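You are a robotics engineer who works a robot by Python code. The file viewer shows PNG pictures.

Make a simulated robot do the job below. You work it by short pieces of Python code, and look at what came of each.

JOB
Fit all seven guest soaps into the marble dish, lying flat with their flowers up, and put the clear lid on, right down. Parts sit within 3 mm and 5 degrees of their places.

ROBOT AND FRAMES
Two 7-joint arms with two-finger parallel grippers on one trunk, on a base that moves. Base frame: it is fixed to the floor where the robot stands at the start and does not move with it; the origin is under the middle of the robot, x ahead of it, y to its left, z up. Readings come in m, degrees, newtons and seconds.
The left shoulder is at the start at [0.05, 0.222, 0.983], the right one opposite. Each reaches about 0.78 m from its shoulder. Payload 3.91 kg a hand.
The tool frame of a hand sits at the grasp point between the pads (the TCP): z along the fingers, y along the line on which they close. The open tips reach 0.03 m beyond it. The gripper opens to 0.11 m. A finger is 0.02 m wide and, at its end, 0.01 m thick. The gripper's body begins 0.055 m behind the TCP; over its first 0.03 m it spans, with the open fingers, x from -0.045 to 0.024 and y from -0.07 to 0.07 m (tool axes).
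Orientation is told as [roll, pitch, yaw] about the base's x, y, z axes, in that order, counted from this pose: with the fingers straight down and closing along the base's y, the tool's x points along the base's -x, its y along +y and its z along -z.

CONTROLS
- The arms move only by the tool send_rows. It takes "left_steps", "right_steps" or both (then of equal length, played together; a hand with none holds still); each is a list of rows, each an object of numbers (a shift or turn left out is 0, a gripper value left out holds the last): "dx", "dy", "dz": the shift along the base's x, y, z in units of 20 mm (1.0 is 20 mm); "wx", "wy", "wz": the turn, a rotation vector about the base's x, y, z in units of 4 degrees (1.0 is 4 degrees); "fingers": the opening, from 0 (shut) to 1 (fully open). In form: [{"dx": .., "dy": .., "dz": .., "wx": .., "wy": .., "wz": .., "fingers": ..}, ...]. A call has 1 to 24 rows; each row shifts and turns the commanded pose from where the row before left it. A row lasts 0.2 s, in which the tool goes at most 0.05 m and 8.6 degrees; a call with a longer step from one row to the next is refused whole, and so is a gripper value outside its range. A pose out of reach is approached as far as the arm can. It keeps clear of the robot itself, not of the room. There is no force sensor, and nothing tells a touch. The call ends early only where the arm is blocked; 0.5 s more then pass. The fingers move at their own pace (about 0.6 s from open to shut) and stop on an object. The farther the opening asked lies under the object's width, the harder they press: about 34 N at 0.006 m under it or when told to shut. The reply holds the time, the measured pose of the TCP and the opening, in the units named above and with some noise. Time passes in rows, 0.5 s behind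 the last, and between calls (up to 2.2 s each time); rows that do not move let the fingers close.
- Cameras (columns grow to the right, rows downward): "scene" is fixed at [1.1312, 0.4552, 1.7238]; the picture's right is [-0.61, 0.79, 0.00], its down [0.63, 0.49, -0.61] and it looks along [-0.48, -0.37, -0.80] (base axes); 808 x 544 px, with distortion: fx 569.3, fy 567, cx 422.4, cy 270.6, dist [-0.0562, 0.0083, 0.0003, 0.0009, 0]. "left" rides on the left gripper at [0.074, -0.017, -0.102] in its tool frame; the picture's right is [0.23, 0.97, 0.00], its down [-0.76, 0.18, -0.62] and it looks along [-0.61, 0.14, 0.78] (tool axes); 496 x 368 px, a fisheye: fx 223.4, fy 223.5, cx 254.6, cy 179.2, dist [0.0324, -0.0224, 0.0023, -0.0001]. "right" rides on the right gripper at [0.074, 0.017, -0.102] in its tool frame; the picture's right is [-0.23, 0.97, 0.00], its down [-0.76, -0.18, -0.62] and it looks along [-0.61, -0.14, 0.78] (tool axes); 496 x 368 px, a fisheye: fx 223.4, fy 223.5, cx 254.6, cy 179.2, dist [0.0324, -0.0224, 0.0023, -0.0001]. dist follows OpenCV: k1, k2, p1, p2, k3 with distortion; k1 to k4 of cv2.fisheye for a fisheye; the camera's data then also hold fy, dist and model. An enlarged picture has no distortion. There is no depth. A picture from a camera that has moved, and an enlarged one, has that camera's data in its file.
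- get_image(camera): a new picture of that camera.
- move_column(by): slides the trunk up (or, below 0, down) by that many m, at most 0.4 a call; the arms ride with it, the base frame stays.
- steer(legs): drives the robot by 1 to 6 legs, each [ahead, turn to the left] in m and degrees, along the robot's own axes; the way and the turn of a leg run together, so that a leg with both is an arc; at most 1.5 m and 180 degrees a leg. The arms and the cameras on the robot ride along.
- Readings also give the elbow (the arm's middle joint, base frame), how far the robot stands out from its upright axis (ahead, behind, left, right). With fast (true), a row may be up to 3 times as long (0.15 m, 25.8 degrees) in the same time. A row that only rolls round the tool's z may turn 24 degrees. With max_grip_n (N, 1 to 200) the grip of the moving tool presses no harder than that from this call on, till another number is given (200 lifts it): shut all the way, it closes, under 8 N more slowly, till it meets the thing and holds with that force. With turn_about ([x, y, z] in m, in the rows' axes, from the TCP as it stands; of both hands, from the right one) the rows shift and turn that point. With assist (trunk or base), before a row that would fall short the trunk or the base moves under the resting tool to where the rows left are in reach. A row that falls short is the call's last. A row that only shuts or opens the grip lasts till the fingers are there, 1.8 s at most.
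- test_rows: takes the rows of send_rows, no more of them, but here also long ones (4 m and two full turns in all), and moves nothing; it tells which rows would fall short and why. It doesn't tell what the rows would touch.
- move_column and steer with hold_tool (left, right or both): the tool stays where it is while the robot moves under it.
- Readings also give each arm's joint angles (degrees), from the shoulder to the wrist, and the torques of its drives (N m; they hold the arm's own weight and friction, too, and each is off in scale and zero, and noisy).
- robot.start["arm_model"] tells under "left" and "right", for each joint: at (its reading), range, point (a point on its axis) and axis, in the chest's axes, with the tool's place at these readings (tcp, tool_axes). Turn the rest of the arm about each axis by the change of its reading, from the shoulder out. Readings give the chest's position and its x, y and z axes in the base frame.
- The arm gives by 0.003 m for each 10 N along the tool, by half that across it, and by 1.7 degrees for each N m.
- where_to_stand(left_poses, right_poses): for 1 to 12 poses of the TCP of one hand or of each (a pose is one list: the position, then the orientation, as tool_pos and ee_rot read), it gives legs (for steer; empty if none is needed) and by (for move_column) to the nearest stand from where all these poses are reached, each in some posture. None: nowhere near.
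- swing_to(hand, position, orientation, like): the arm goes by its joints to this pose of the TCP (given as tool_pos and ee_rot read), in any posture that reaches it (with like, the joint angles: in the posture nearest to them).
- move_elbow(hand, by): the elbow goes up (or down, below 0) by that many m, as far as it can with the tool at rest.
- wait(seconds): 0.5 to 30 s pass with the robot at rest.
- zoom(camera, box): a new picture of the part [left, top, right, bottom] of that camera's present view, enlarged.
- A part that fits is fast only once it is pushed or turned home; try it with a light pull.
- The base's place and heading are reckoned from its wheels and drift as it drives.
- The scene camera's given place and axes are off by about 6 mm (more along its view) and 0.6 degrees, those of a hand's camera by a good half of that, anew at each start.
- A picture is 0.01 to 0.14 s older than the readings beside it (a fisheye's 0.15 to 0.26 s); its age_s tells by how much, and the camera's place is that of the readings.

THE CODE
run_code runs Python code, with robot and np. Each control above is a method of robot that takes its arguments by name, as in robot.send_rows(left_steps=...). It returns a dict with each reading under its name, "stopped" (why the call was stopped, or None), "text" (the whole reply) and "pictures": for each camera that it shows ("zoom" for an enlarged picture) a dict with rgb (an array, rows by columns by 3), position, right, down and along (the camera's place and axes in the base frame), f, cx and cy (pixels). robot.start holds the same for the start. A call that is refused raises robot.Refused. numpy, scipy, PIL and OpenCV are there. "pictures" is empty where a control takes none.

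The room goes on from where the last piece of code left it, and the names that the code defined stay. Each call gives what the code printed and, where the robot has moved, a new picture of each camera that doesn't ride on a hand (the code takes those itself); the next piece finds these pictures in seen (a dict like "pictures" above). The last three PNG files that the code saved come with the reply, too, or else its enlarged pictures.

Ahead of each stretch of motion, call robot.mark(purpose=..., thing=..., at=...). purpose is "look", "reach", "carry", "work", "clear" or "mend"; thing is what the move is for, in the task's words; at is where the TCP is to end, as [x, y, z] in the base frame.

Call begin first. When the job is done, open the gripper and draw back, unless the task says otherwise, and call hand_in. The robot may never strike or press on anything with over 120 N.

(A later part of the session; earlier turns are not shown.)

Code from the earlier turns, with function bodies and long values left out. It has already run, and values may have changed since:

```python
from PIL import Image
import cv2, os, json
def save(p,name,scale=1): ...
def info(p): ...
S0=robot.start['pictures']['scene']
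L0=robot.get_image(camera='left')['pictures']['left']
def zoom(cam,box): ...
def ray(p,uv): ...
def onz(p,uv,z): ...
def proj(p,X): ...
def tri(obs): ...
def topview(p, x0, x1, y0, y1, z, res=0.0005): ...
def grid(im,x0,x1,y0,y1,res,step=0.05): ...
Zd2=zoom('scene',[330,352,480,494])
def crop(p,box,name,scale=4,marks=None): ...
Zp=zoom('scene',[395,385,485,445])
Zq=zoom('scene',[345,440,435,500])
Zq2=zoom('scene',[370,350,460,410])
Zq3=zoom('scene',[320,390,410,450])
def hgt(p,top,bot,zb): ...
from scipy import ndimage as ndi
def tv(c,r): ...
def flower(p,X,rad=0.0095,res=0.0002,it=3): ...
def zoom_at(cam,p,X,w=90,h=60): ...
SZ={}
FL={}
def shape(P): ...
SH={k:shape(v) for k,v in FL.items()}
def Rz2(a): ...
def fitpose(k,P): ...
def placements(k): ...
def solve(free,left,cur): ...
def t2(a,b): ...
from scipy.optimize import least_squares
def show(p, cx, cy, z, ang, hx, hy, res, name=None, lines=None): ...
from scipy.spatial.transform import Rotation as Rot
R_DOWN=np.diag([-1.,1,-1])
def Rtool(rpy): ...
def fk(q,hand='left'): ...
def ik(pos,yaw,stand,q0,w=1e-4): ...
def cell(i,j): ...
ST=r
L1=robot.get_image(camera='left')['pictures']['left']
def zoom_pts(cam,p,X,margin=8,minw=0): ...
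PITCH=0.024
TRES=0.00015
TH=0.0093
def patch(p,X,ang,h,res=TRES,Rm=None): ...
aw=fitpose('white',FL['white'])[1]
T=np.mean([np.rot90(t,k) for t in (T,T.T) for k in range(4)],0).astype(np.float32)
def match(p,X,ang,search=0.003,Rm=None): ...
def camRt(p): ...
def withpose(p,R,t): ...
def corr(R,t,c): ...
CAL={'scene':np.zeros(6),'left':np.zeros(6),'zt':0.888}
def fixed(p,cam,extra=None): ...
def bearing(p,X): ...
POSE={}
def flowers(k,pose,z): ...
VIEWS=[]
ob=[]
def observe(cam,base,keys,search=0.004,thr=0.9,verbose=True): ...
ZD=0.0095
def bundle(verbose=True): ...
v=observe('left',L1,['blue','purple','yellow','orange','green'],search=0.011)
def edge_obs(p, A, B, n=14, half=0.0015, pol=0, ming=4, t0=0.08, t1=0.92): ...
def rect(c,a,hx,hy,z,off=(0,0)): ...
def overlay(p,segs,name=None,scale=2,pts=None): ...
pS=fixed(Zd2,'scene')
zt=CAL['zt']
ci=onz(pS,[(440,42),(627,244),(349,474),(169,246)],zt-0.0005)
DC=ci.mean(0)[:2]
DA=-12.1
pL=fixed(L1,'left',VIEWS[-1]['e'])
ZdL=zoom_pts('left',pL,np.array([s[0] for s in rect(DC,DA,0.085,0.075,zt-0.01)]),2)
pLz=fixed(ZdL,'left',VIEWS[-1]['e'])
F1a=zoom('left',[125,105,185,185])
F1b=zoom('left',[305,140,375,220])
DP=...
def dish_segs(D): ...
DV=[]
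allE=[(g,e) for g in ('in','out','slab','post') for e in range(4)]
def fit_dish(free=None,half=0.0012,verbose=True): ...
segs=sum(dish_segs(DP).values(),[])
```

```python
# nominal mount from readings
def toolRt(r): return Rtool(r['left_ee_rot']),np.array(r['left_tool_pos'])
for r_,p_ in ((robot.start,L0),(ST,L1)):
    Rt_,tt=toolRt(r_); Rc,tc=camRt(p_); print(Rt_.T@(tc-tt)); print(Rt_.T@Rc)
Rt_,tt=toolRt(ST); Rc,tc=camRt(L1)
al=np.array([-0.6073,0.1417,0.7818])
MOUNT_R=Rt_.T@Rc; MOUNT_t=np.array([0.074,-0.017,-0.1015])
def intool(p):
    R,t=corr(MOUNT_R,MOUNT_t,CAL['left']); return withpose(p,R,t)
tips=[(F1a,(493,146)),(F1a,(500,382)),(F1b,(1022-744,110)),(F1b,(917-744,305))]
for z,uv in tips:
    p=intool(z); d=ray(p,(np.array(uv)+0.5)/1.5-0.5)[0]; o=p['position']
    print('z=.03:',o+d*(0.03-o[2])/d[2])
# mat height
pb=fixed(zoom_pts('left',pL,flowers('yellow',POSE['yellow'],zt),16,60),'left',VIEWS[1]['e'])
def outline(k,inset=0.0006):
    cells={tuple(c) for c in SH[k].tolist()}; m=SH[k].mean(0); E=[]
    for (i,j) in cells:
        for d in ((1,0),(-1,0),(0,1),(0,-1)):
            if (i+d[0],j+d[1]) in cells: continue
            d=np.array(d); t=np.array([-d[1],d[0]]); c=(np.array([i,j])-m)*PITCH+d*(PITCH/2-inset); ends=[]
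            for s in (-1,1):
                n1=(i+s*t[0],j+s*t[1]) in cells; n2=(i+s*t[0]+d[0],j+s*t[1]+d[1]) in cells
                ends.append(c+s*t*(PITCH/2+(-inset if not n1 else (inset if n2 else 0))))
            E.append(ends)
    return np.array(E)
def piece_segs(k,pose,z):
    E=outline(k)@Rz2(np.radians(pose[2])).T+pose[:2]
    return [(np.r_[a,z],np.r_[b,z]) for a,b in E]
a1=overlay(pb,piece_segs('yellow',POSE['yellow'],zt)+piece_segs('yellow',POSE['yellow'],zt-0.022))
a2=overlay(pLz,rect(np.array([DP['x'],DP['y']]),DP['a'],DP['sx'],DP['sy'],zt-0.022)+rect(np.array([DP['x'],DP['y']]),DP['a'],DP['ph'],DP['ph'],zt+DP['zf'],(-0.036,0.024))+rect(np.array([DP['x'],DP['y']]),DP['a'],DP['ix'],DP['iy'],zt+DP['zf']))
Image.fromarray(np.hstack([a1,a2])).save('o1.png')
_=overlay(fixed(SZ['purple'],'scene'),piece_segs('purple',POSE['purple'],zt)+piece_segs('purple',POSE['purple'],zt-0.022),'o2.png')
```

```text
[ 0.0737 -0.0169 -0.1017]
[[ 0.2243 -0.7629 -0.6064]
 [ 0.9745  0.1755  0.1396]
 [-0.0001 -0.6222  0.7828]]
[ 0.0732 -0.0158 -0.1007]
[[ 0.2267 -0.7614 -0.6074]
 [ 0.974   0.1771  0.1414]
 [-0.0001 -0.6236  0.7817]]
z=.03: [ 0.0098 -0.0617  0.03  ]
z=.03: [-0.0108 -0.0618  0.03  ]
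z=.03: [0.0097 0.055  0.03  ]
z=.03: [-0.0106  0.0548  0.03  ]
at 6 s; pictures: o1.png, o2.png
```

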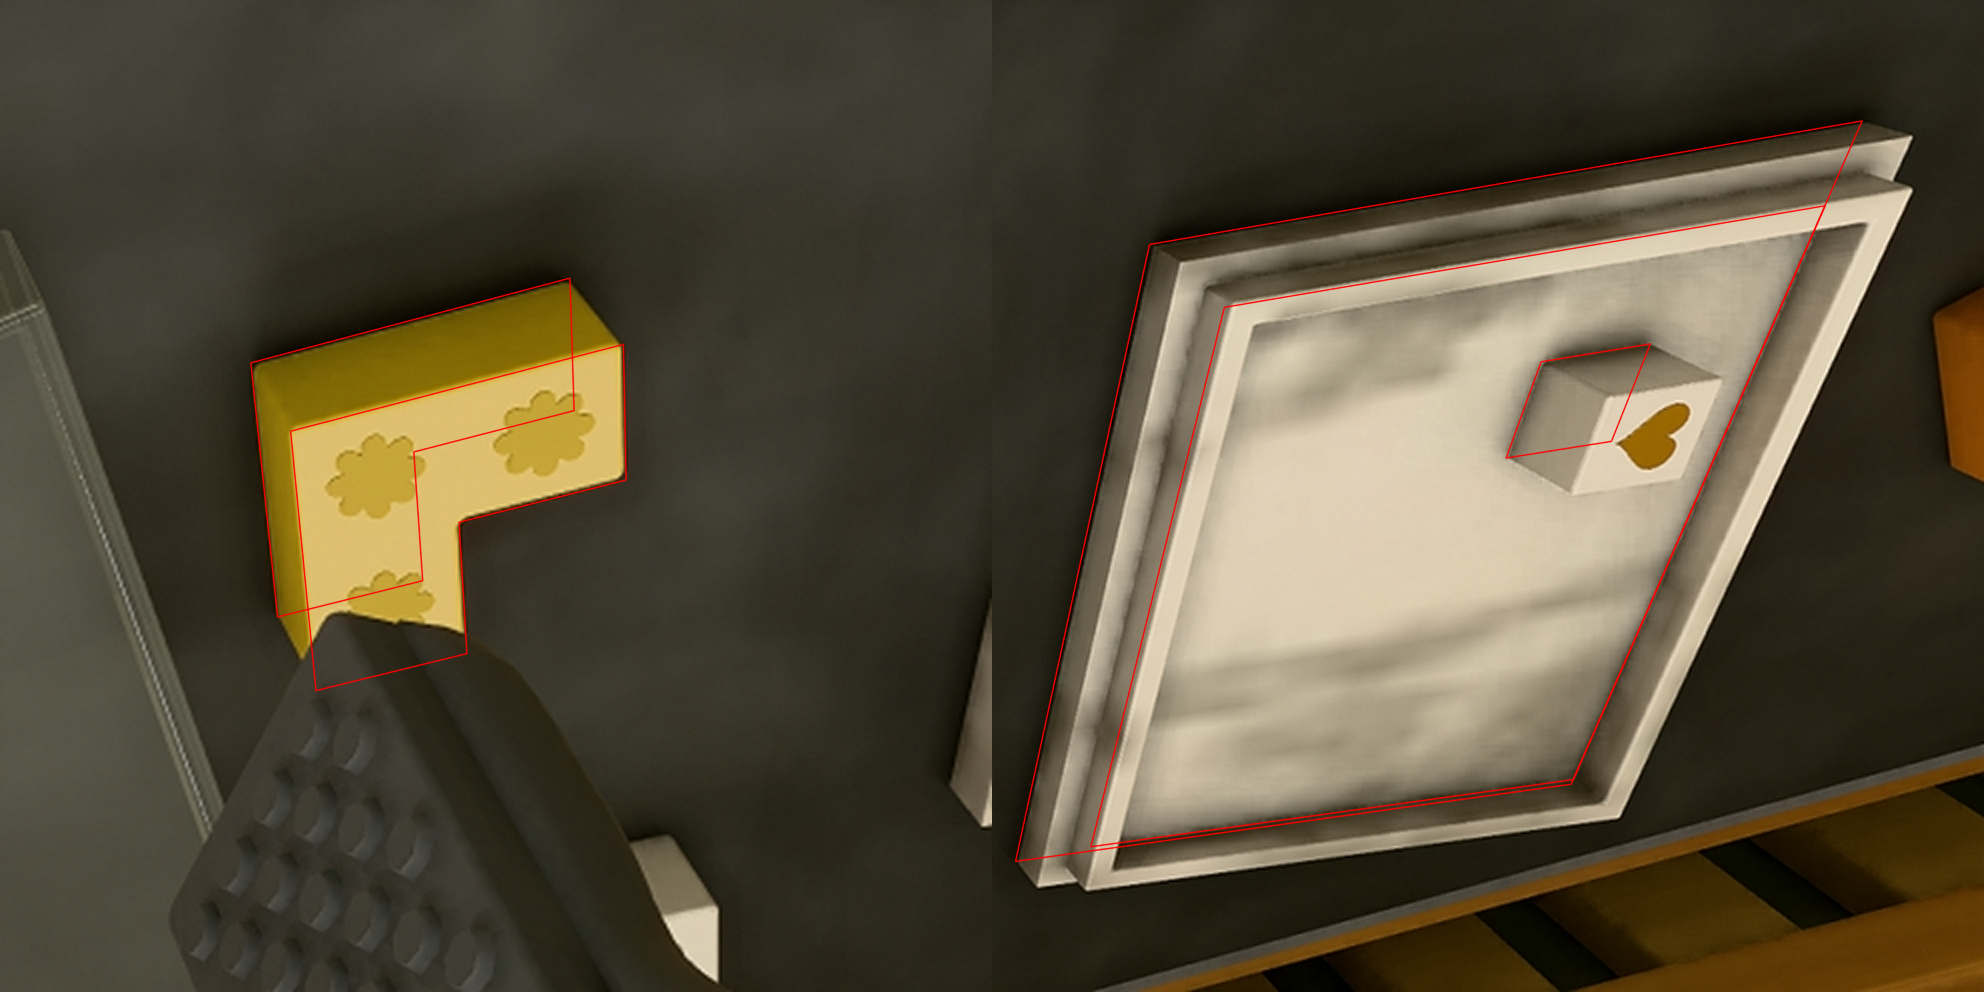

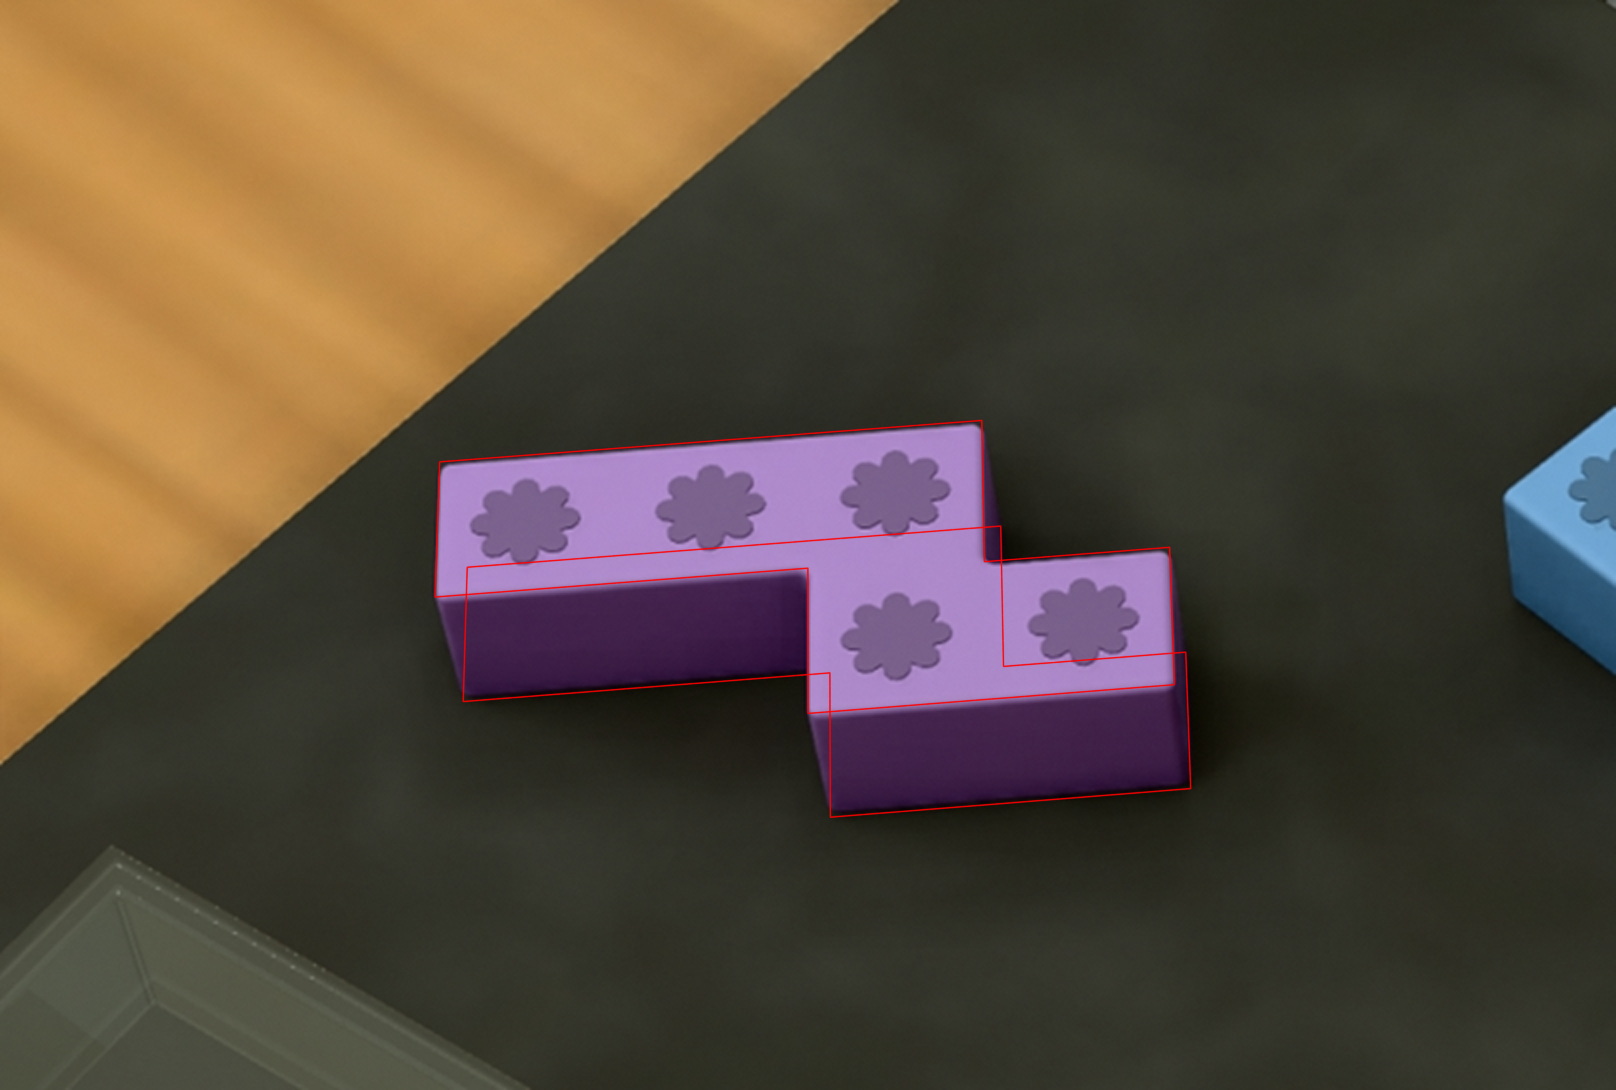

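```python
ZD=0.0125
MOUNT_R=np.array([[0.2267,-0.7614,-0.6074],[0.974,0.1771,0.1414],[0.0,-0.6236,0.7817]]); u,_,vt=np.linalg.svd(MOUNT_R); MOUNT_R=u@vt
MOUNT_t=np.array([0.0737,-0.0170,-0.1015])
def tcp_from_pic(p):
    R,t=camRt(p); Rt=R@MOUNT_R.T; return t-Rt@MOUNT_t,Rt
def rpy(R): return Rot.from_matrix(R@R_DOWN.T).as_euler('xyz',degrees=True)
def dcell(i,j): return np.array([DP['x'],DP['y']])+Rz2(np.radians(DP['a']))@np.array([(i-2.5)*PITCH,(j-2)*PITCH])
# per soap: cells in the dish (same order as SH), quarter turns, grasp point (i,j), tool yaw against the dish, width in cells
PLAN={'purple':dict(cells=[[3,3],[2,3],[2,4],[1,4],[0,4]],g=(2,3.5),rel=-180,w=2),
'pink':dict(cells=[[3,4],[4,4],[5,4],[5,3]],g=(4,4),rel=0,w=1),
'orange':dict(cells=[[5,0],[4,0],[4,1],[3,1]],g=(4,0.5),rel=0,w=2),
'white':dict(cells=[[1,1],[1,0],[0,0],[0,1]],g=(0.5,0.5),rel=0,w=2),
'yellow':dict(cells=[[0,3],[0,2],[1,2]],g=(0.5,2),rel=-90,w=2),
'blue':dict(cells=[[4,3],[4,2],[5,2],[5,1]],g=(4.5,2),rel=-90,w=2),
'green':dict(cells=[[3,2],[2,2],[2,1],[2,0],[3,0]],g=(2.45,1),rel=0,w=3)}
def wrap(a): return (a+180)%360-180
def target(k):
    P=np.array([np.r_[dcell(*c),0] for c in PLAN[k]['cells']]); c,a,s=fitpose(k,P); assert abs(s-PITCH)<1e-6,(k,s)
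    return np.array([c[0],c[1],a])
def grasp(k,pose=None):
    pose=POSE[k] if pose is None else pose
    tg=target(k); rot=wrap(tg[2]-pose[2]); g=dcell(*PLAN[k]['g'])
    return pose[:2]+Rz2(np.radians(-rot))@(g-tg[:2]), DP['a']+PLAN[k]['rel']-rot, rot
for k in PLAN: print(k,grasp(k),dcell(*PLAN[k]['g']),DP['a']+PLAN[k]['rel'])
def path(p0,y0,wps,f0=None,vmax=0.04,wmax=8.0,blend=0.03,nmin=2,ease=True):
    """wps: list of (pos, yaw, opening or None); corners rounded; returns rows"""
    P=[np.r_[p0,y0]]+[np.r_[w[0],w[1]] for w in wps]
    F=[f0]+[w[2] for w in wps]
    pts=[P[0]]
    for i in range(1,len(P)-1):
        a,b,c=P[i-1],P[i],P[i+1]; la=np.linalg.norm((b-a)[:3]); lc=np.linalg.norm((c-b)[:3])
        s=b+(a-b)*min(0.45,blend/max(la,1e-6)); e=b+(c-b)*min(0.45,blend/max(lc,1e-6))
        pts+=[(1-t)**2*s+2*t*(1-t)*b+t*t*e for t in np.linspace(0,1,9)]
    pts.append(P[-1]); pts=np.array(pts); d=np.diff(pts,axis=0)
    c=np.r_[0,np.cumsum(np.maximum(np.linalg.norm(d[:,:3],axis=1)/vmax,np.abs(d[:,3])/wmax)+1e-9)]
    for n in range(nmin,200):
        w=np.ones(n)
        if ease and n>=4: w[0]=0.5;w[-1]=0.3;w[-2]=0.65
        elif ease and n>=2: w[-1]=0.55
        if c[-1]/w.sum()<=1: break
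    s=np.r_[0,np.cumsum(w)]/w.sum()*c[-1]
    Q=np.c_[[np.interp(s,c,pts[:,i]) for i in range(4)]].T; D=np.diff(Q,axis=0)
    rows=[dict(dx=float(a[0]/0.02),dy=float(a[1]/0.02),dz=float(a[2]/0.02),wz=float(a[3]/4)) for a in D]
    return rows
def here():
    p=robot.get_image(camera='left')['pictures']['left']; t,R=tcp_from_pic(p); return p,t,rpy(R)
p,t,e=here(); print(t,e)
g,yw,rot=grasp('purple'); zt=CAL['zt']; d=dcell(*PLAN['purple']['g'])
def big(seq,t,y):
    rows=[]
    for pos,yaw in seq:
        dd=np.array(pos)-t; rows.append(dict(dx=dd[0]/0.02,dy=dd[1]/0.02,dz=dd[2]/0.02,wz=(yaw-y)/4)); t=np.array(pos);y=yaw
    return [{k:float(v) for k,v in r.items()} for r in rows]
seq=[([*g,0.955],yw),([*g,0.908],yw),([*g,0.97],yw),([*d,0.97],yw+rot),([*d,0.92],yw+rot),([*d,0.97],yw+rot)]
g2,yw2,rot2=grasp('pink'); d2=dcell(*PLAN['pink']['g'])
seq+=[([*g2,0.96],yw2),([*g2,0.908],yw2),([*d2,0.97],yw2+rot2),([*d2,0.92],yw2+rot2)]
print(robot.test_rows(left_steps=big(seq,t,e[2]))['text'])
```

```text
purple (array([ 0.6946, -0.0897]), np.float64(-46.54765268953554), np.float64(-145.62248969951122)) [0.8667 0.2582] -192.17014238904676
pink (array([0.645, 0.408]), np.float64(-111.38761738604957), np.float64(99.2174749970028)) [0.9161 0.2598] -12.17014238904677
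orange (array([0.8608, 0.358 ]), np.float64(16.698387244010622), np.float64(-28.868529633057392)) [0.8984 0.1777] -12.17014238904677
white (array([0.9517, 0.0628]), np.float64(-5.126741350856985), np.float64(-7.043401038189785)) [0.8163 0.1954] -12.17014238904677
yellow (array([0.8402, 0.0471]), np.float64(-95.12810702227092), np.float64(-7.042035366775849)) [0.8239 0.2306] -102.17014238904677
blue (array([0.6176, 0.0019]), np.float64(-95.50689080695439), np.float64(-6.663251582092386)) [0.9177 0.2104] -102.17014238904677
green (array([0.7574, 0.4131]), np.float64(-39.792276173742906), np.float64(27.622133784696132)) [0.8646 0.1973] -12.17014238904677
[ 0.6384 -0.0547  1.1763] [  0.002   -0.     -35.2997]
every row is in reach
at 6 s; pictures: scene
```

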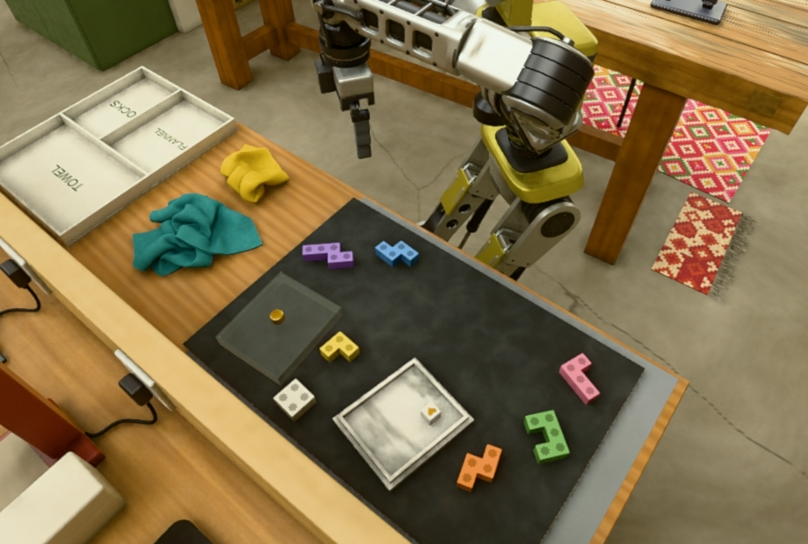

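```python
LOG=[]
def run(rows,fing=None,at_row=0,**kw):
    rows=[dict(r) for r in rows]
    if fing is not None: rows[at_row]['fingers']=float(np.clip(fing/0.11,0,1))
    for i in range(0,len(rows),24):
        r=robot.send_rows(left_steps=rows[i:i+24],**kw)
        if r['stopped']: print('STOPPED',r['stopped'],r['text']); break
    LOG.append(r)
    print('n',len(rows),'t',r['time_s'],'tcp',r['left_tool_pos'],r['left_ee_rot'],'w',r['left_gripper_width'],'q',r['left_joint angles'],'chest',r['chest position'])
    return r
CMD=np.r_[t,e[2]]
def go(wps,fing=None,at_row=0,kw={},**pk):
    global CMD
    rows=path(CMD[:3],CMD[3],[(np.array(w[0],float),w[1],None) for w in wps],**pk)
    r=run(rows,fing,at_row,**kw); CMD=np.r_[wps[-1][0],wps[-1][1]]; return r
robot.mark(purpose='reach',thing='purple guest soap',at=[float(g[0]),float(g[1]),0.908])
r=go([([*g,0.95],yw)],fing=0.062)
L2,t,e=here(); print(t,e,CMD); save(L2,'l.png',2)
v=observe('left',L2,['purple','blue','yellow','white'],search=0.008); VIEWS.append(v); bundle(); print(v['e'])
F2=zoom('left',[160,100,330,220]); save(F2,'f.png',3)
```

```text
n 8 t 8.5 tcp [0.694, -0.0897, 0.9506] [0.2, 0.0, -46.5] w 0.0622 q [118.3, 42.2, -124.3, 108.3, 105.9, -70.8, 46.1] chest [0.237, -0.0003, 1.1314]
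[ 0.6939 -0.0898  0.9485] [  0.1018   0.1168 -46.4921] [  0.6946  -0.0897   0.95   -46.5477]
purple [(0.96, [-0.7, 0.8]), (0.97, [-0.8, 1.0]), (0.98, [-0.6, 1.1]), (0.96, [-0.8, 1.2]), (0.97, [-1.0, 1.4])]
yellow [(0.93, [-2.3, -0.7]), (0.93, [-2.3, -0.4]), (0.92, [-2.6, -0.4])]
white [(0.87, [-4.4, -1.1]), (0.87, [-4.4, -0.7]), (0.87, [-4.0, -0.7]), (0.86, [-4.0, -1.1])]
scene [ 3.3 -1.1 -1.2] [-0.33  0.09  0.02] left [0.6 1.6 1.3] [-0.1   0.18 -0.02] +- [2.4 2.7 2.8] zt 0.8853 +-0.0031 zd 0.0095
rms [0.11, 0.14, 0.16]
[-0.0002  0.0004 -0.0004 -0.0006  0.0008  0.0005]
at 8 s; pictures: scene, l.png, f.png
```

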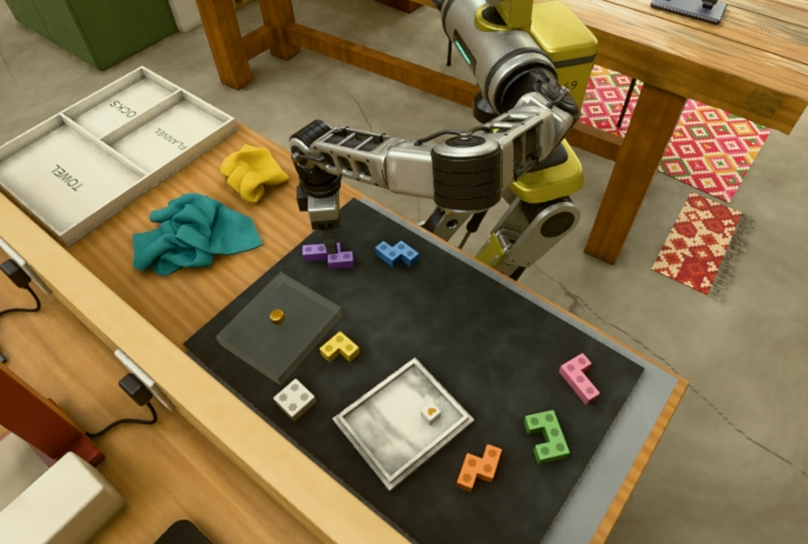

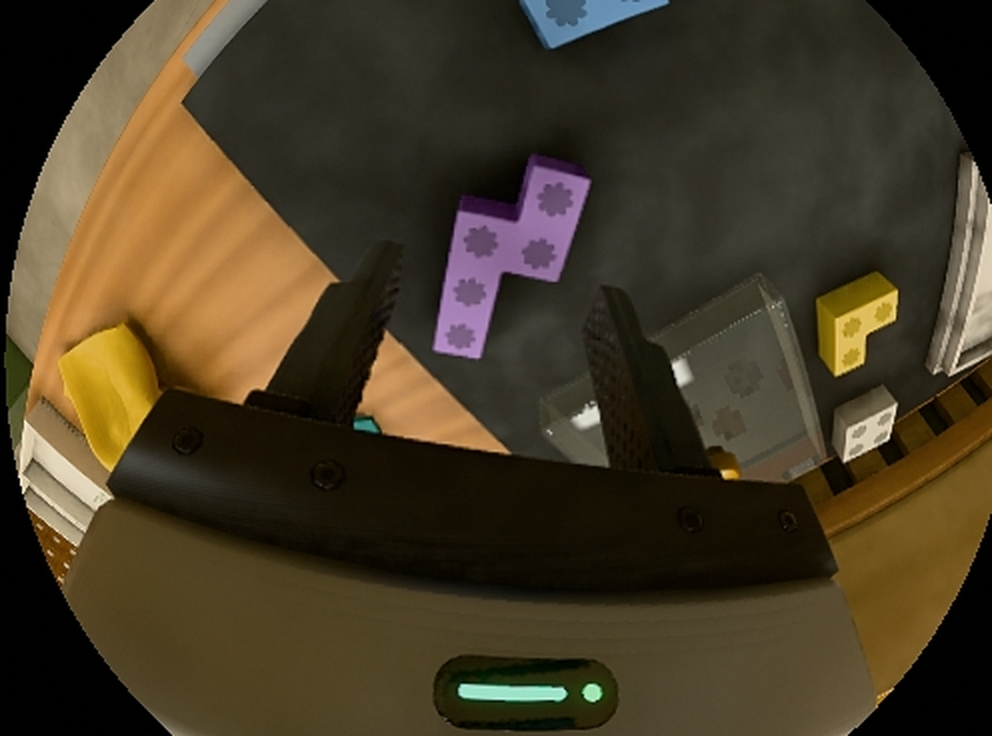

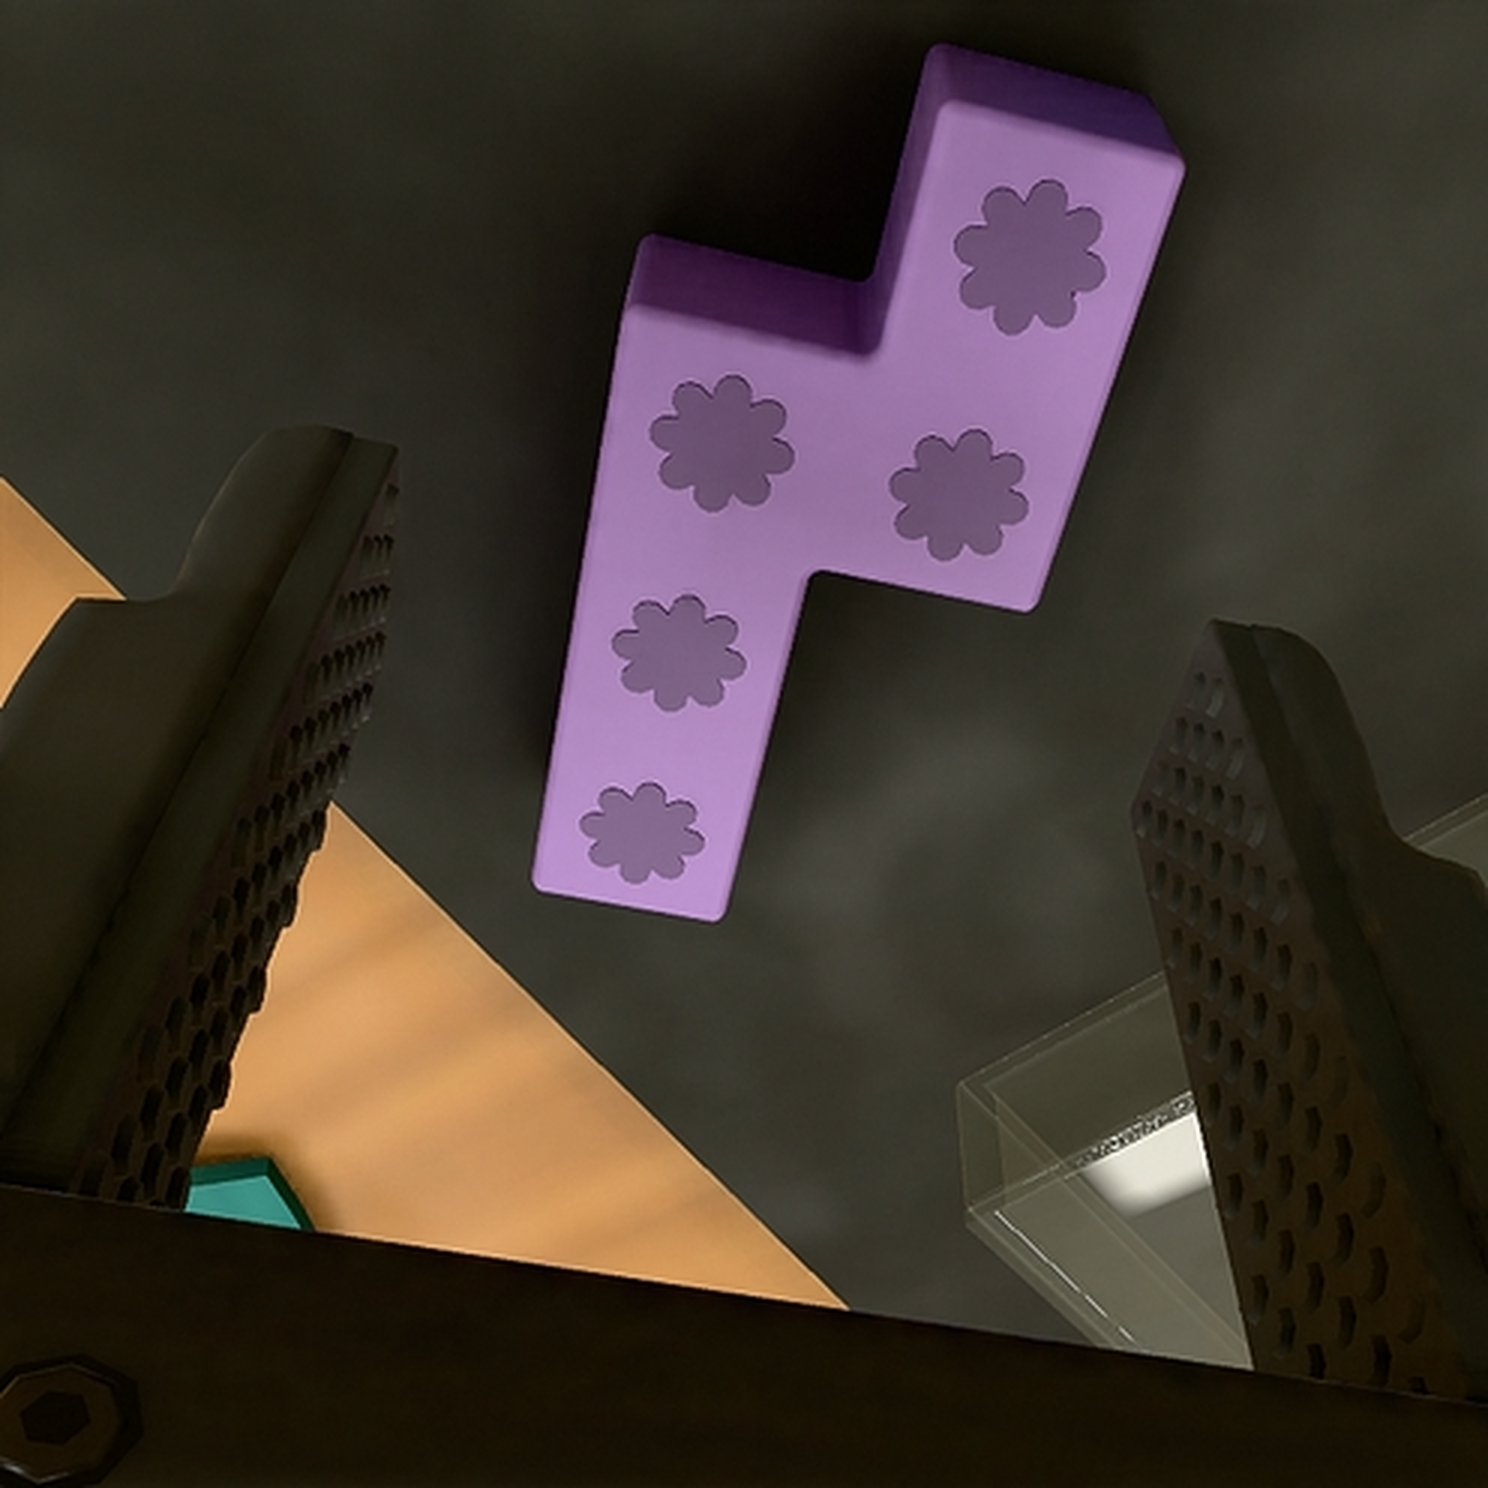

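```python
F2a=zoom('left',[165,110,225,170]);F2b=zoom('left',[275,130,335,190])
def strip(ps,boxes,name,sc=6,gam=0.6):
    t=[]
    for p,(u,v) in zip(ps,boxes):
        u=int(u);v=int(v); a=p['rgb'][v-30:v+30,u-30:u+30].astype(float)/255
        t.append(cv2.resize((a**gam*255).astype(np.uint8),None,fx=sc,fy=sc,interpolation=cv2.INTER_CUBIC))
    Image.fromarray(np.hstack(t)).save(name)
def cam0(p): return withpose(p,np.eye(3),np.zeros(3))
ca=ray(cam0(F2),np.array([(398,446),(1212,620)])/3)
ua=proj(cam0(F2a),ca[0])[0]; ub=proj(cam0(F2b),ca[1])[0]
cen=[(329,97),(185,73),ua.astype(int),ub.astype(int)]; print(cen)
strip([F1a,F1b,F2a,F2b],cen,'f.png')
Image.fromarray((255*(np.hstack([F2a['rgb'],F2b['rgb']])/255.)**0.6).astype(np.uint8)).resize((1488,744),Image.BICUBIC).save('f2.png')
```

```text
[(329, 97), (185, 73), array([312, 124]), array([202, 118])]
at 8 s; pictures: f.png, f2.png
```

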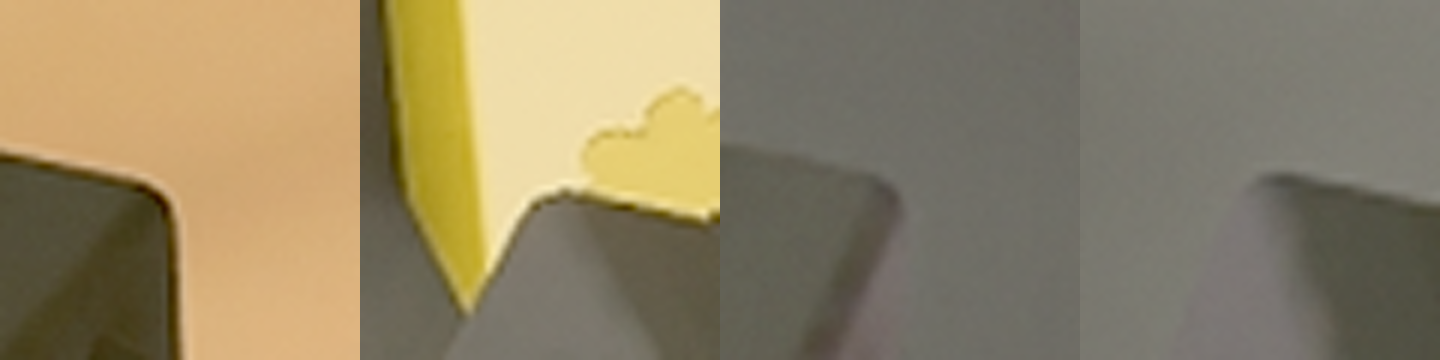

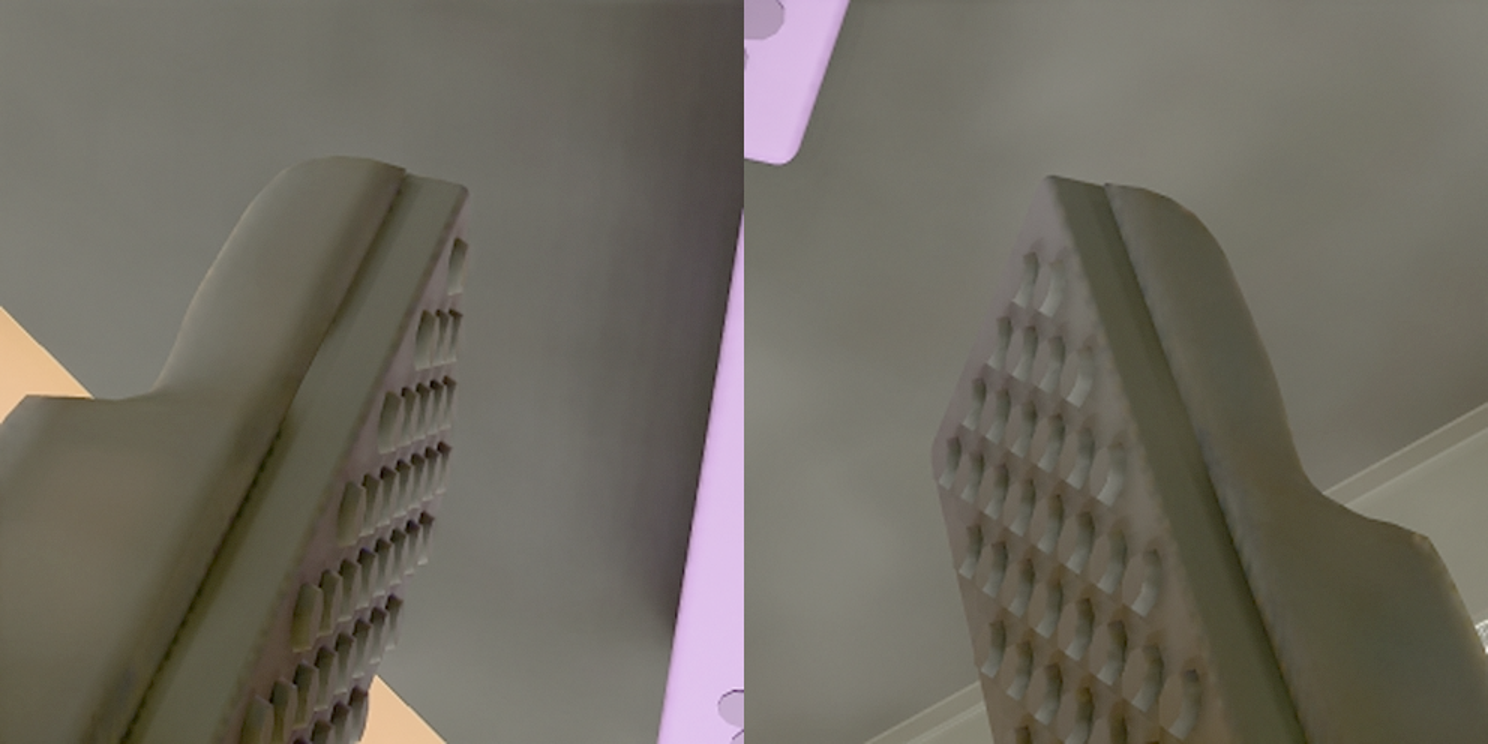

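```python
Rm=MOUNT_R@Rot.from_rotvec(CAL['left'][3:]).as_matrix()
def slopes(z,uv):
    d=Rm@ray(cam0(z),uv)[0]; return d[:2]/d[2]
for nm,pp in (('corner',[(328.1,97.6),(185.9,73.4),(312.1,123.9),(201.3,115.9)]),('notch',np.array([(442,137),(319,119),(406,172),(360,185)])/1.5)):
    s=[slopes(z,u) for z,u in zip((F1a,F1b,F2a,F2b),pp)]
    D=(0.1100-0.0620)/((s[1][1]-s[0][1])-(s[3][1]-s[2][1]))
    print(nm,'depth',D,'sep',D*(s[1][1]-s[0][1]),D*(s[3][1]-s[2][1]),'mid y',D*(s[1][1]+s[0][1])/2,D*(s[3][1]+s[2][1])/2,'x',[round(D*a[0],4) for a in s])
far=[slopes(F1a,np.array((500,382))/1.5),slopes(F1b,np.array((173,305))/1.5),slopes(F2b,np.array((930-744,447))/1.5)]
print('far x',[D*a[0] for a in far])
```

```text
corner depth 0.12622852699604342 sep 0.11220859146337307 0.06420859146337307 mid y 0.013355253843269887 0.013311667135954688 x [np.float64(-0.0617), np.float64(-0.0615), np.float64(-0.0617), np.float64(-0.0616)]
notch depth 0.12569310225320238 sep 0.11863464974743673 0.07063464974743673 mid y 0.013261465753031287 0.013287345749093089 x [np.float64(-0.0615), np.float64(-0.0613), np.float64(-0.0614), np.float64(-0.0613)]
far x [np.float64(-0.08107502898976578), np.float64(-0.08068975941960743), np.float64(-0.08029652383951791)]
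at 8 s; pictures: none, as the robot has not moved
```

```python
CL0=MOUNT_R.T@(np.array([0.0711,-0.0133,-0.0965])-MOUNT_t)
def dish_anchor():
    R,t=corr(*camRt(S0),CAL['scene']); c=np.array([DP['x'],DP['y'],CAL['zt']]); a=np.radians(DP['a'])
    return R.T@(c-t),R.T@np.array([np.cos(a),np.sin(a),0])
def bundle(verbose=True):
    global ZD
    anc=ANCH
    keys=sorted({o[0] for v in VIEWS for o in v['obs']}); hv=[v for v in VIEWS if v['cam']=='left']
    x0=np.r_[CAL['scene'],CAL['left'],CAL['zt'],ZD,np.concatenate([POSE[k] for k in keys]),np.concatenate([v.get('e',np.zeros(6)) for v in hv])]
    def f(x,parts=False):
        cs,cl,zt,zd=x[:6],x[6:12],x[12],x[13]; F={k:flowers(k.split('_')[0],x[14+3*i:17+3*i],zt+(zd if '_in' in k else 0)) for i,k in enumerate(keys)}
        o=14+3*len(keys); res=[];pr=[]
        for v in VIEWS:
            R,t=corr(*v['Rt'],cs if v['cam']=='scene' else cl)
            if v['cam']=='left':
                e=x[o:o+6];o+=6; R,t=corr(R,t,e); pr+=[e[:3]/0.0006,e[3:]/0.002]
            if not v['obs']: res.append(np.zeros(0)); continue
            X=np.array([F[k][i] for k,i,b in v['obs']]); B=np.array([b for k,i,b in v['obs']])
            d=(X-t)@R; n=np.linalg.norm(d,axis=1,keepdims=True); d/=n
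            sig=0.00003 if v['cam']=='scene' else 0.0002
            res.append(((d-B)/sig).ravel())
        pr+=[cs[:3]/0.012,cs[3:]/0.02,(cl[:3]-CL0)/0.0003,cl[3:]/0.006,[(zd-0.0125)/0.002]]
        if parts: return res
        return np.concatenate(res+pr)
    s=least_squares(f,x0,x_scale='jac',loss='soft_l1',f_scale=2); x=s.x
    CAL['scene'],CAL['left'],CAL['zt']=x[:6],x[6:12],x[12]; ZD=x[13]
    for i,k in enumerate(keys): POSE[k]=x[14+3*i:17+3*i]
    o=14+3*len(keys)
    for v in hv: v['e']=x[o:o+6];o+=6
    R,t=corr(*camRt(S0),CAL['scene']); c=R@anc[0]+t; a=R@anc[1]
    DP['x'],DP['y'],DP['a']=c[0],c[1],np.degrees(np.arctan2(a[1],a[0]))
    if verbose:
        print('scene',(x[:3]*1000).round(1),np.degrees(x[3:6]).round(2),'left',(x[6:9]*1000).round(1),np.degrees(x[9:12]).round(2),'zt %.4f zd %.4f'%(x[12],x[13]))
        print('rms',[round(float(np.sqrt((r**2).mean())),2) for r in f(x,True) if len(r)])
ZD=0.0125
# the dish was fitted with the previous calibration: re-anchor it through its rim corners in the scene picture
R_,t_=camRt(pS); ANCH=(R_.T@(np.array([DP['x'],DP['y'],zt])-t_),R_.T@np.array([np.cos(np.radians(DP['a'])),np.sin(np.radians(DP['a'])),0]))
bundle(); fit_dish(); ANCH=dish_anchor()
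def tcp_true(v):
    R,t=corr(*corr(*v['Rt'],CAL['left']),v['e']); Rm_,tm=corr(MOUNT_R,MOUNT_t,CAL['left']); Rt=R@Rm_.T
    return t-Rt@tm,Rt
for v in VIEWS[1:]: t_,R_=tcp_true(v); print(t_,rpy(R_),v['e'])
print(CMD,grasp('purple'))
```

```text
scene [1.8 4.6 1. ] [-0.31  0.15  0.08] left [ 3.  -0.5  6. ] [-0.1   0.14  0.06] zt 0.8805 zd 0.0125
rms [0.25, 0.33, 0.27]
{'x': 0.8749, 'y': 0.22239, 'a': -12.12792, 'zf': -0.00888, 'zr': 0.00266, 'zp': 0.01263, 'ix': 0.07246, 'iy': 0.0605, 'ox': 0.07803, 'oy': 0.06622, 'sx': 0.08429, 'sy': 0.07239, 'ph': 0.01132}
0 {'in0': 0.03, 'in1': -0.01, 'in2': -0.06, 'in3': -0.0, 'out1': -0.0, 'out2': -0.11, 'slab1': -0.01, 'slab2': -0.08, 'slab3': 0.07, 'post0': 0.09, 'post1': -0.01, 'post2': -0.07, 'post3': 0.03}
1 {'in2': 0.11, 'in3': 0.04, 'out2': 0.06, 'slab2': -0.0, 'slab3': -0.01, 'post0': -0.08, 'post1': -0.01, 'post2': 0.07, 'post3': 0.03}
2 {'in1': -0.01, 'in2': 0.15, 'out1': -0.03, 'out2': 0.11, 'slab1': -0.05, 'slab2': 0.09}
3 {'in0': -0.21, 'in3': -0.02, 'slab3': -0.03, 'post0': -0.19, 'post3': -0.06}
4 {'in0': -0.14, 'in1': -0.02, 'out1': -0.02, 'slab1': -0.04}
5 {'in0': 0.13, 'in1': 0.09, 'in2': -0.06, 'in3': -0.0, 'out0': -0.0, 'out1': 0.07, 'out2': 0.04, 'out3': -0.02, 'slab0': 0.04, 'slab3': 0.04, 'post0': 0.21, 'post1': 0.13, 'post2': 0.09, 'post3': -0.2}
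[ 0.6385 -0.0547  1.1756] [ -0.0489  -0.0081 -35.3117] [ 0.0001 -0.0003  0.0006  0.0001 -0.0008 -0.0004]
[ 0.6938 -0.0897  0.9492] [  0.172    0.1175 -46.4745] [-0.0001  0.0004 -0.0006 -0.0003  0.0011  0.0005]
[  0.6946  -0.0897   0.95   -46.5477] (array([ 0.6989, -0.0879]), np.float64(-46.51281869463182), np.float64(-145.61510158744613))
at 8 s; pictures: none, as the robot has not moved
```

```python
t_,R_=tcp_true(VIEWS[-1]); OFF=CMD-np.r_[t_,rpy(R_)[2]]; print(OFF)
def got(wps,**kw): return go([(np.array(p,float)+OFF[:3],y+OFF[3]) for p,y in wps],**kw)
g,yw,rot=grasp('purple'); zt=CAL['zt']; zg=zt+0.022
robot.mark(purpose='reach',thing='purple guest soap',at=[float(g[0]),float(g[1]),float(zg)])
r=got([([*g,zg+0.02],yw),([*g,zg],yw)],vmax=0.02)
r=run([{}],fing=0.0,max_grip_n=20)
L3,t,e=here(); print(t,e,CMD); save(L3,'l.png',2)
F3=zoom('left',[160,100,330,220]); save(F3,'f.png',2)
```

```text
[ 0.0008  0.0001  0.0008 -0.0731]
n 3 t 9.5 tcp [0.6991, -0.0889, 0.9029] [0.2, 0.2, -46.4] w 0.0622 q [110.7, 42.5, -123.8, 107.2, 99.5, -67.6, 47.3] chest [0.237, -0.0005, 1.1308]
n 1 t 10.4 tcp [0.6992, -0.089, 0.9028] [0.2, 0.1, -46.4] w 0.0467 q [110.7, 42.5, -123.8, 107.2, 99.5, -67.5, 47.3] chest [0.237, -0.0005, 1.1308]
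[ 0.6982 -0.0873  0.9026] [  0.1753   0.1185 -46.3164] [  0.6997  -0.0878   0.9033 -46.5859]
at 10 s; pictures: scene, l.png, f.png
```

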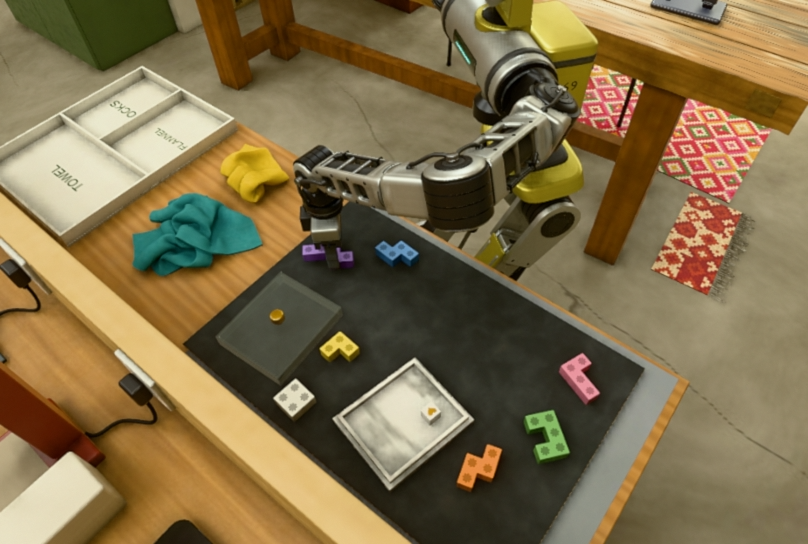

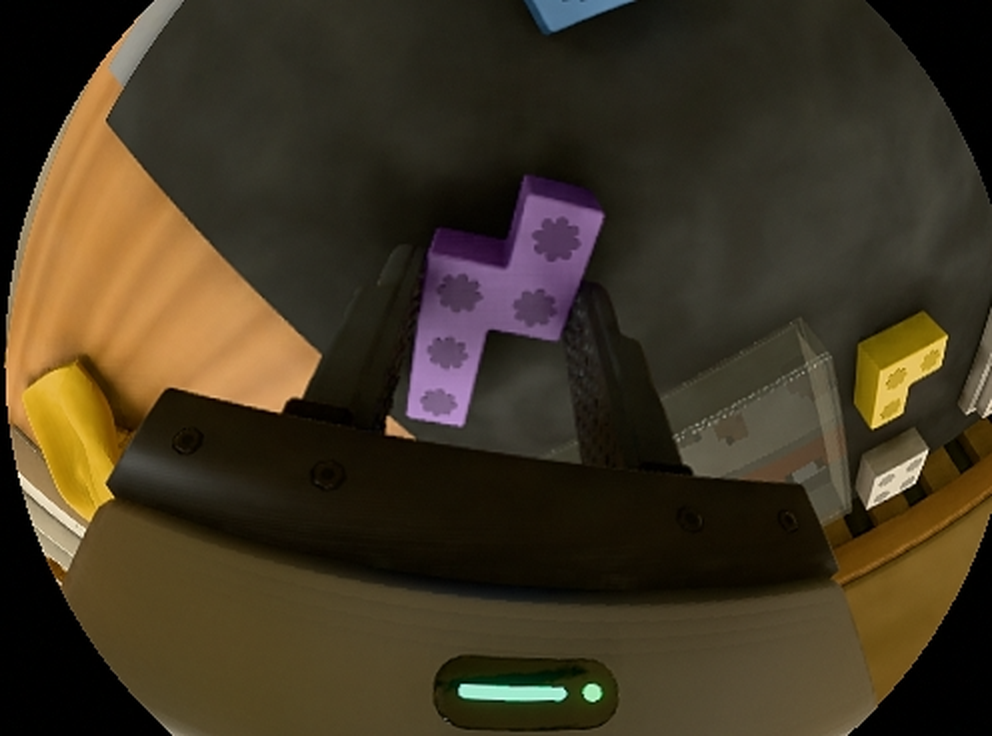

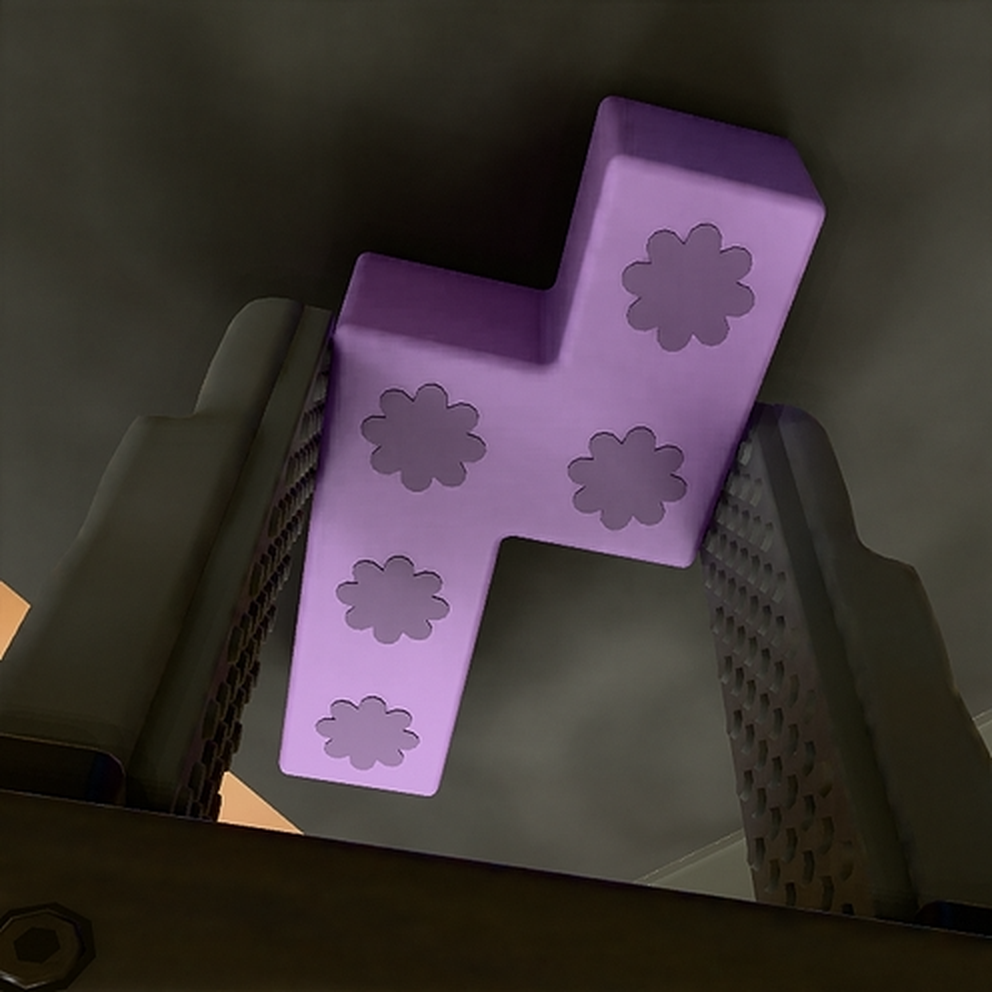

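```python
def Rz(a): return Rot.from_euler('z',a,degrees=True).as_matrix()
def local(k): q=(SH[k]-SH[k].mean(0))*PITCH; return np.c_[q,np.zeros(len(q))]
def nominal_inhand(k,depth=0.008):
    tg=target(k); g=dcell(*PLAN[k]['g']); Rt=Rtool([0,0,DP['a']+PLAN[k]['rel']])
    return Rt.T@Rz(tg[2]),Rt.T@np.r_[tg[:2]-g,-(0.03-depth)]
def inhand(k,base,init,verbose=True,search=0.004):
    R0,t0=init; pb=intool(base); F=local(k)@R0.T+t0
    ring=np.vstack([F+[dx,dy,0] for dx in(-.013,.013) for dy in(-.013,.013)])
    z=intool(zoom_pts('left',pb,ring,2,60)); o=z['position']
    for it in range(2):
        F=local(k)@R0.T+t0; idx=[];B=[];sc=[]
        for i,X in enumerate(F):
            Y,s=match(z,X,0,search if it==0 else 0.001,Rm=R0); sc.append(round(s,2))
            if s>0.88: idx.append(i);B.append((Y-o)/np.linalg.norm(Y-o))
        B=np.array(B)
        def f(x):
            R=Rot.from_rotvec(x[3:]).as_matrix()@init[0]; d=local(k)[idx]@R.T+x[:3]-o; d/=np.linalg.norm(d,axis=1,keepdims=True)
            return np.r_[((d-B)/0.0002).ravel(),x[3:5]/0.01,(x[2]-init[1][2])/0.003]
        s=least_squares(f,np.r_[t0,0,0,0],x_scale='jac'); t0=s.x[:3]; R0=Rot.from_rotvec(s.x[3:]).as_matrix()@init[0]
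    if verbose:
        n=nominal_inhand(k); print('in hand',sc,'dt mm',((t0-n[1])*1000).round(2),'drot',np.degrees(Rot.from_matrix(R0@n[0].T).as_rotvec()).round(2),'rms %.2f'%np.sqrt((s.fun[:-3]**2).mean()))
    return R0,t0
IH=inhand('purple',L3,nominal_inhand('purple'))
def tool_for(k,IH,ztop,bias=(0,0)):
    # level tool pose that puts the held soap's middle on its place
    tg=target(k); Rp=Rtool([0,0,0])@IH[0]; a=np.degrees(np.arctan2(Rp[1,0],Rp[0,0])); yaw=DP['a']+PLAN[k]['rel']; yaw+=wrap(tg[2]-a-yaw)
    return np.r_[tg[:2]+Rz2(np.radians(DP['a']))@np.array(bias),ztop]-Rtool([0,0,yaw])@IH[1],yaw
zp=CAL['zt']+0.0125
pos,yaw=tool_for('purple',IH,zp); print(pos,yaw)
robot.mark(purpose='carry',thing='purple guest soap',at=[float(a) for a in pos])
c0=CMD-OFF
r=got([([c0[0],c0[1],0.975],c0[3]-4),([pos[0],pos[1],0.975],yaw+4),(pos+[0,0,0.028],yaw)],blend=0.04)
L4,t,e=here(); print(t,e,CMD); save(L4,'l.png',2)
IH=inhand('purple',L4,IH)
```

```text
in hand [0.96, 0.77, 0.83, 0.84, 0.92] dt mm [ 0.31 -0.15 -0.33] drot [ 0.   -0.02  0.16] rms 0.00
[0.8704 0.2601 0.9147] -191.96343545116108
n 21 t 15.1 tcp [0.8707, 0.2601, 0.9421] [0.0, 0.1, 167.8] w 0.0466 q [113.7, 87.4, -114.6, 79.7, 91.1, -89.2, -164.7] chest [0.2386, -0.0002, 1.1321]
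[0.872  0.2608 0.9428] [ -0.138    0.0135 167.7923] [   0.8712    0.2602    0.9435 -192.0366]
in hand [0.94, 0.75, 0.87, 0.97, 0.94] dt mm [ 0.24 -0.18 -0.27] drot [ 0.17 -0.04  0.17] rms 0.12
at 15 s; pictures: scene, l.png
```

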